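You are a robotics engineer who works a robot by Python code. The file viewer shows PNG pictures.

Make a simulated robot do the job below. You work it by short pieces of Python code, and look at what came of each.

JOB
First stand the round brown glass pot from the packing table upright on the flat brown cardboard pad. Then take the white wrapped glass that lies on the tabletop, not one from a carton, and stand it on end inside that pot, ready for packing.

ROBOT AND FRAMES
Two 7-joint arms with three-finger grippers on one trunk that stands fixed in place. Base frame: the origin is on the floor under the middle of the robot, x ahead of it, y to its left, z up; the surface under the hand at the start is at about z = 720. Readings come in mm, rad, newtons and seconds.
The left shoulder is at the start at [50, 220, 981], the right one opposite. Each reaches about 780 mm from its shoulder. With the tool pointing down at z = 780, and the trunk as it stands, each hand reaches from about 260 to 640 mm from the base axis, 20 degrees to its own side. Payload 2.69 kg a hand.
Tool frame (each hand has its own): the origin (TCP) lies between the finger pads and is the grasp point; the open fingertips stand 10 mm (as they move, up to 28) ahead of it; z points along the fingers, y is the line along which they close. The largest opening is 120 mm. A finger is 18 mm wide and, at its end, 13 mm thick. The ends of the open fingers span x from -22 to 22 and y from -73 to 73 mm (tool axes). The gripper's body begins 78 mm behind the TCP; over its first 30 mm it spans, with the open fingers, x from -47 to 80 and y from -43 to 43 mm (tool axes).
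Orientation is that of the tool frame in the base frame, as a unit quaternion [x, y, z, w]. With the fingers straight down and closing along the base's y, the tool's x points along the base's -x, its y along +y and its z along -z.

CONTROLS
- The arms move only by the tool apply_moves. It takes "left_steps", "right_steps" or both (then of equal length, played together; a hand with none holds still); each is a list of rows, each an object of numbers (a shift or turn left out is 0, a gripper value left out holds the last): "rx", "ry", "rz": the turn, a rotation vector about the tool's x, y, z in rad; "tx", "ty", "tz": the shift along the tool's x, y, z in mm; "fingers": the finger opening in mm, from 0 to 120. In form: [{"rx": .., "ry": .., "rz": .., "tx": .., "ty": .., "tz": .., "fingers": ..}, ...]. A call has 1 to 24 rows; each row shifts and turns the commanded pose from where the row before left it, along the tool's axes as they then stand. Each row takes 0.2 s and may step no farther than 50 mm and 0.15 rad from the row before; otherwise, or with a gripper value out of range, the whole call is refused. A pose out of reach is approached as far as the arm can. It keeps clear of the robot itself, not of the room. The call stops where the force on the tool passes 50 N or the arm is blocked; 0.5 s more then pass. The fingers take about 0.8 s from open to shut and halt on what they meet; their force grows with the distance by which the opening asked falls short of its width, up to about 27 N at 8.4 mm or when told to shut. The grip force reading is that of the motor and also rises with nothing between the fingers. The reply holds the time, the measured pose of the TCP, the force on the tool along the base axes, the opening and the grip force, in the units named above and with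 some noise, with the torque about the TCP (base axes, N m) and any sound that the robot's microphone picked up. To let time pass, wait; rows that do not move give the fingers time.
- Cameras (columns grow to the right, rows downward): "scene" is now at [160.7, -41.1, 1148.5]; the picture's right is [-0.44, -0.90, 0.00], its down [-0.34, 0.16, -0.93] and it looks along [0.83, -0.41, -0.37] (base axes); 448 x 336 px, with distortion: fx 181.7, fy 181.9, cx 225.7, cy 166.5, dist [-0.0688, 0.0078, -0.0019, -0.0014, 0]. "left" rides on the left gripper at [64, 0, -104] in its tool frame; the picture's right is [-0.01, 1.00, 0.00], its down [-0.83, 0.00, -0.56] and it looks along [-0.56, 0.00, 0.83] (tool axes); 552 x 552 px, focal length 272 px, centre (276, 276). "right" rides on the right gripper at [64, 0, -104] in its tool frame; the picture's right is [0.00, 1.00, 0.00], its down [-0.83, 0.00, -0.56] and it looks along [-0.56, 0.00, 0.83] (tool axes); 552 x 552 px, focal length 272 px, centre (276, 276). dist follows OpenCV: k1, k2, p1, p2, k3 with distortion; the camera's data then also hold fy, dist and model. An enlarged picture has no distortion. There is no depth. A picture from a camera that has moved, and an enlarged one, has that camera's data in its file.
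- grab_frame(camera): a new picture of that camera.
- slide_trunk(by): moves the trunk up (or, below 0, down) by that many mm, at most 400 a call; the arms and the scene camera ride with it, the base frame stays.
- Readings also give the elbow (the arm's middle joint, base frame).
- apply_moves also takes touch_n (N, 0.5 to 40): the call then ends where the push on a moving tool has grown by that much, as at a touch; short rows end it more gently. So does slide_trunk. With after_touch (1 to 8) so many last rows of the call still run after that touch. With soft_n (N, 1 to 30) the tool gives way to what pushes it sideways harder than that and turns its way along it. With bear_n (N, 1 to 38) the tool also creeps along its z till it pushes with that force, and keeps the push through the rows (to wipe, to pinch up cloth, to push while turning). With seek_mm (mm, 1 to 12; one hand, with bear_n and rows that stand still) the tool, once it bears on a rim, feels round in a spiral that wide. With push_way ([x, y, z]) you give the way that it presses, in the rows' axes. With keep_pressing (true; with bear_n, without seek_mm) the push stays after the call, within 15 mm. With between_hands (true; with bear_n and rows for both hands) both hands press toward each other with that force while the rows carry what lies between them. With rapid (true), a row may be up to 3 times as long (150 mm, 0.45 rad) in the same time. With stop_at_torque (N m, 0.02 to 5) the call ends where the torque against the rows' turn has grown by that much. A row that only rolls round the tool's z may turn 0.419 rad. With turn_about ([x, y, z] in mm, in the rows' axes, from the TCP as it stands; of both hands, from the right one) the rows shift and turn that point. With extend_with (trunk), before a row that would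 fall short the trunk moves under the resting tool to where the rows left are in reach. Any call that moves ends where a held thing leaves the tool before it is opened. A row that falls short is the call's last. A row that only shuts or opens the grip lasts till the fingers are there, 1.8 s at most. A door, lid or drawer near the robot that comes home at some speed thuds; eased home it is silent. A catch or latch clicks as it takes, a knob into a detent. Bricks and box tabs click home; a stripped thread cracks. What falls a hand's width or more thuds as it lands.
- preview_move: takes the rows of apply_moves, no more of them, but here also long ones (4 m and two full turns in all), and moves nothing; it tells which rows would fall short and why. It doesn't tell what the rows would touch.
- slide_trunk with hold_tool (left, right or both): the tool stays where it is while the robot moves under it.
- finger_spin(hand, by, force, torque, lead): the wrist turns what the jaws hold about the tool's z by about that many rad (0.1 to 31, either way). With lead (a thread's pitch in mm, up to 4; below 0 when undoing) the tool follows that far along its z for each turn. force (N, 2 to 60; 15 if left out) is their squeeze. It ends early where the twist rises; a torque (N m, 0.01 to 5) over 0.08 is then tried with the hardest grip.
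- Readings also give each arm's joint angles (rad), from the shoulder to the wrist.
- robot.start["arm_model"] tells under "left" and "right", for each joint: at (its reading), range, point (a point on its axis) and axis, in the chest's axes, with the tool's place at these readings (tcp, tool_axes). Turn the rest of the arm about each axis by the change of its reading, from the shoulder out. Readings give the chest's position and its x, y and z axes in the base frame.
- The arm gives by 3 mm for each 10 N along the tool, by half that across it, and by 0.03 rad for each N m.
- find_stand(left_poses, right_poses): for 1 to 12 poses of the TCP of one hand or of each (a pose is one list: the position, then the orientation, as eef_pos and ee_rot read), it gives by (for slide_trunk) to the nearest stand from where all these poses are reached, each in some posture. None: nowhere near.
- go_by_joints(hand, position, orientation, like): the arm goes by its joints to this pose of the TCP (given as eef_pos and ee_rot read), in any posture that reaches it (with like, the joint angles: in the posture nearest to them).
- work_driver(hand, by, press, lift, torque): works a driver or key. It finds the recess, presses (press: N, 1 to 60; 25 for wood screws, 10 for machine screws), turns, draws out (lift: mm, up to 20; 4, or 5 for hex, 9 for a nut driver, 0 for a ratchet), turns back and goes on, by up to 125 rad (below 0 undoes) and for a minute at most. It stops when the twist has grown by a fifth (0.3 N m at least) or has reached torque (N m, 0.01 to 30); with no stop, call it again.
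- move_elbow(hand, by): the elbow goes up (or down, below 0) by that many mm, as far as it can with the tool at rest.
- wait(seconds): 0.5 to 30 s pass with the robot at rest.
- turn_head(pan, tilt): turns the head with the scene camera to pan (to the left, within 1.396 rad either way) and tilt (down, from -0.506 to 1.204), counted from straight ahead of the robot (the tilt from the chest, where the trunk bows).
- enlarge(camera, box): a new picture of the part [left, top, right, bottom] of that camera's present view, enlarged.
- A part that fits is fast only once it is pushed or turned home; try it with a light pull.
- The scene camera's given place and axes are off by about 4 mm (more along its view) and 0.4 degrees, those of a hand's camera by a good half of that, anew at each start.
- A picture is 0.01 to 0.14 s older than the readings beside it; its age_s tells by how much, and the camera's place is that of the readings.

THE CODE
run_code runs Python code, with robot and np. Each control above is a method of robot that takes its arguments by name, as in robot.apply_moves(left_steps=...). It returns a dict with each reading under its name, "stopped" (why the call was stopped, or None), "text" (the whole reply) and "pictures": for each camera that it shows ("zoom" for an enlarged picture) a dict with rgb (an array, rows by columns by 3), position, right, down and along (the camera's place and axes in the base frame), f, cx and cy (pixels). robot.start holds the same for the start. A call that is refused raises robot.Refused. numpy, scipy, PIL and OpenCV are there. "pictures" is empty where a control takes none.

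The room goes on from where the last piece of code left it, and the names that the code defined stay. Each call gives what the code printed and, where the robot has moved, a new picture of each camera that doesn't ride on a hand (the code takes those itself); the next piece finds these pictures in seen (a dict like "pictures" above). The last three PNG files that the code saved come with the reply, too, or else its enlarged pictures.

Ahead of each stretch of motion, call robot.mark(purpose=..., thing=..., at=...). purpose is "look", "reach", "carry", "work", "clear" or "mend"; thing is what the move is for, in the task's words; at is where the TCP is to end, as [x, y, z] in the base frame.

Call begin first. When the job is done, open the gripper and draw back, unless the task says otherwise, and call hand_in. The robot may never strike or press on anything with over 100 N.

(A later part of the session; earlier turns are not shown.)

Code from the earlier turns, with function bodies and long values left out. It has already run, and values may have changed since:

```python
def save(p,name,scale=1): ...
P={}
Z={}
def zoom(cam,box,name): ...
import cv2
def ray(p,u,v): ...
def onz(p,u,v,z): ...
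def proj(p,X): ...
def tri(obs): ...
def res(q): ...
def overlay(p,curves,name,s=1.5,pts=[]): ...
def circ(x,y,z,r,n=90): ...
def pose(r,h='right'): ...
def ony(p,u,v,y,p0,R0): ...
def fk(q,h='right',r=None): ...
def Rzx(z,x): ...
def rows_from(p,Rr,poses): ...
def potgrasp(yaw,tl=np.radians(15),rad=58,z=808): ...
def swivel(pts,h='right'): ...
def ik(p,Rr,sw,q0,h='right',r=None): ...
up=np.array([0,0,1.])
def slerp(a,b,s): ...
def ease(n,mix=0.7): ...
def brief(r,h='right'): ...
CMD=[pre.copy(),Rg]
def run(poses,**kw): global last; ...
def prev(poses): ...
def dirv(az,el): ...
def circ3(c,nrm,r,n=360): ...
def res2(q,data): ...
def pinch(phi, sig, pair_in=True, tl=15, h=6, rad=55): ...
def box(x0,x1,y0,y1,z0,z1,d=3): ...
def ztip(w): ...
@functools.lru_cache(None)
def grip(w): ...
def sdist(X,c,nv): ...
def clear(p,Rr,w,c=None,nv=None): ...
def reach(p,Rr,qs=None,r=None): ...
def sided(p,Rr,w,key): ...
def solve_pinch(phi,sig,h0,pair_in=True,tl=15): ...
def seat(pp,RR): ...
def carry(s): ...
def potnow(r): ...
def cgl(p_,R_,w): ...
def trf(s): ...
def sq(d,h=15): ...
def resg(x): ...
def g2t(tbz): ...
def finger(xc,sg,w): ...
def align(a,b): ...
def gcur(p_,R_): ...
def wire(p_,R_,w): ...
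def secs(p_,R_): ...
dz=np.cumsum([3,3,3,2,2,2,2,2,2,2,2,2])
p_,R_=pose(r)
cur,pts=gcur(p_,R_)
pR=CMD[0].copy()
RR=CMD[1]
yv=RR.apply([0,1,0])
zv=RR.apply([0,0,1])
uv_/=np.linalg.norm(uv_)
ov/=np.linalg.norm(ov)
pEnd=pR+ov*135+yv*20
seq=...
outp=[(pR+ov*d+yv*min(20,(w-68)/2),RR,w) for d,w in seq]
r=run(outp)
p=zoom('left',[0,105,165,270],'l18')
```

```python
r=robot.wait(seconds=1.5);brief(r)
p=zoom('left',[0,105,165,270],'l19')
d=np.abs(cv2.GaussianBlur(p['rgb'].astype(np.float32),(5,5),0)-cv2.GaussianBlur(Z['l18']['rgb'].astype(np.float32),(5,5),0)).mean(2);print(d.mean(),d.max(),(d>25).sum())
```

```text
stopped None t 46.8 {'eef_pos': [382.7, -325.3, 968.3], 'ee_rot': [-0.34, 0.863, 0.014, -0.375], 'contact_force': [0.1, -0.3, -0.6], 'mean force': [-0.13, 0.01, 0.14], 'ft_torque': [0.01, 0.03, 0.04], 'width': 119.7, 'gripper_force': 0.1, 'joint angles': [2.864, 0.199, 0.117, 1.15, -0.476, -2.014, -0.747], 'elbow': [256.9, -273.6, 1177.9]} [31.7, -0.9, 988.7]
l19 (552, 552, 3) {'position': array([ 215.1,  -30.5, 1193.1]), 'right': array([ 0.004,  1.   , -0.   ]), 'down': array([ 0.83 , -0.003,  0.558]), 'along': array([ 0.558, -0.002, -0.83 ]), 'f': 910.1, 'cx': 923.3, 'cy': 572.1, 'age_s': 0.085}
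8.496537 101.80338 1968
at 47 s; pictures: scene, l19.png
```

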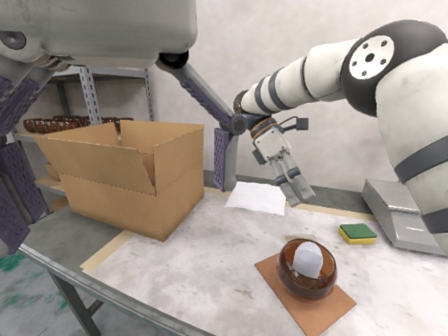

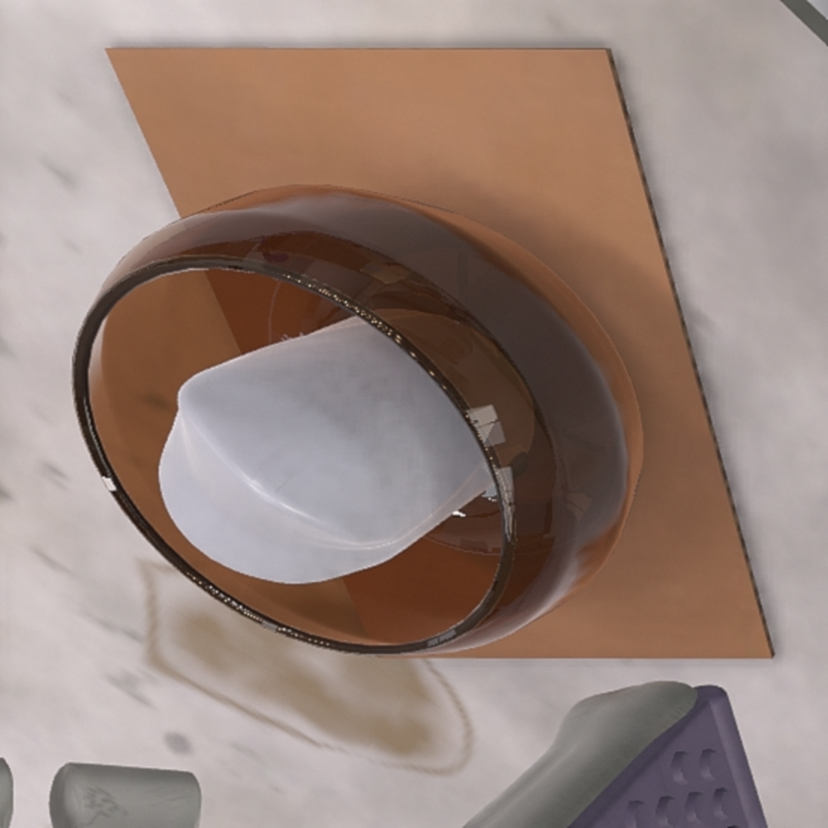

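Request:
hand_in()

```text
Handed in.
```

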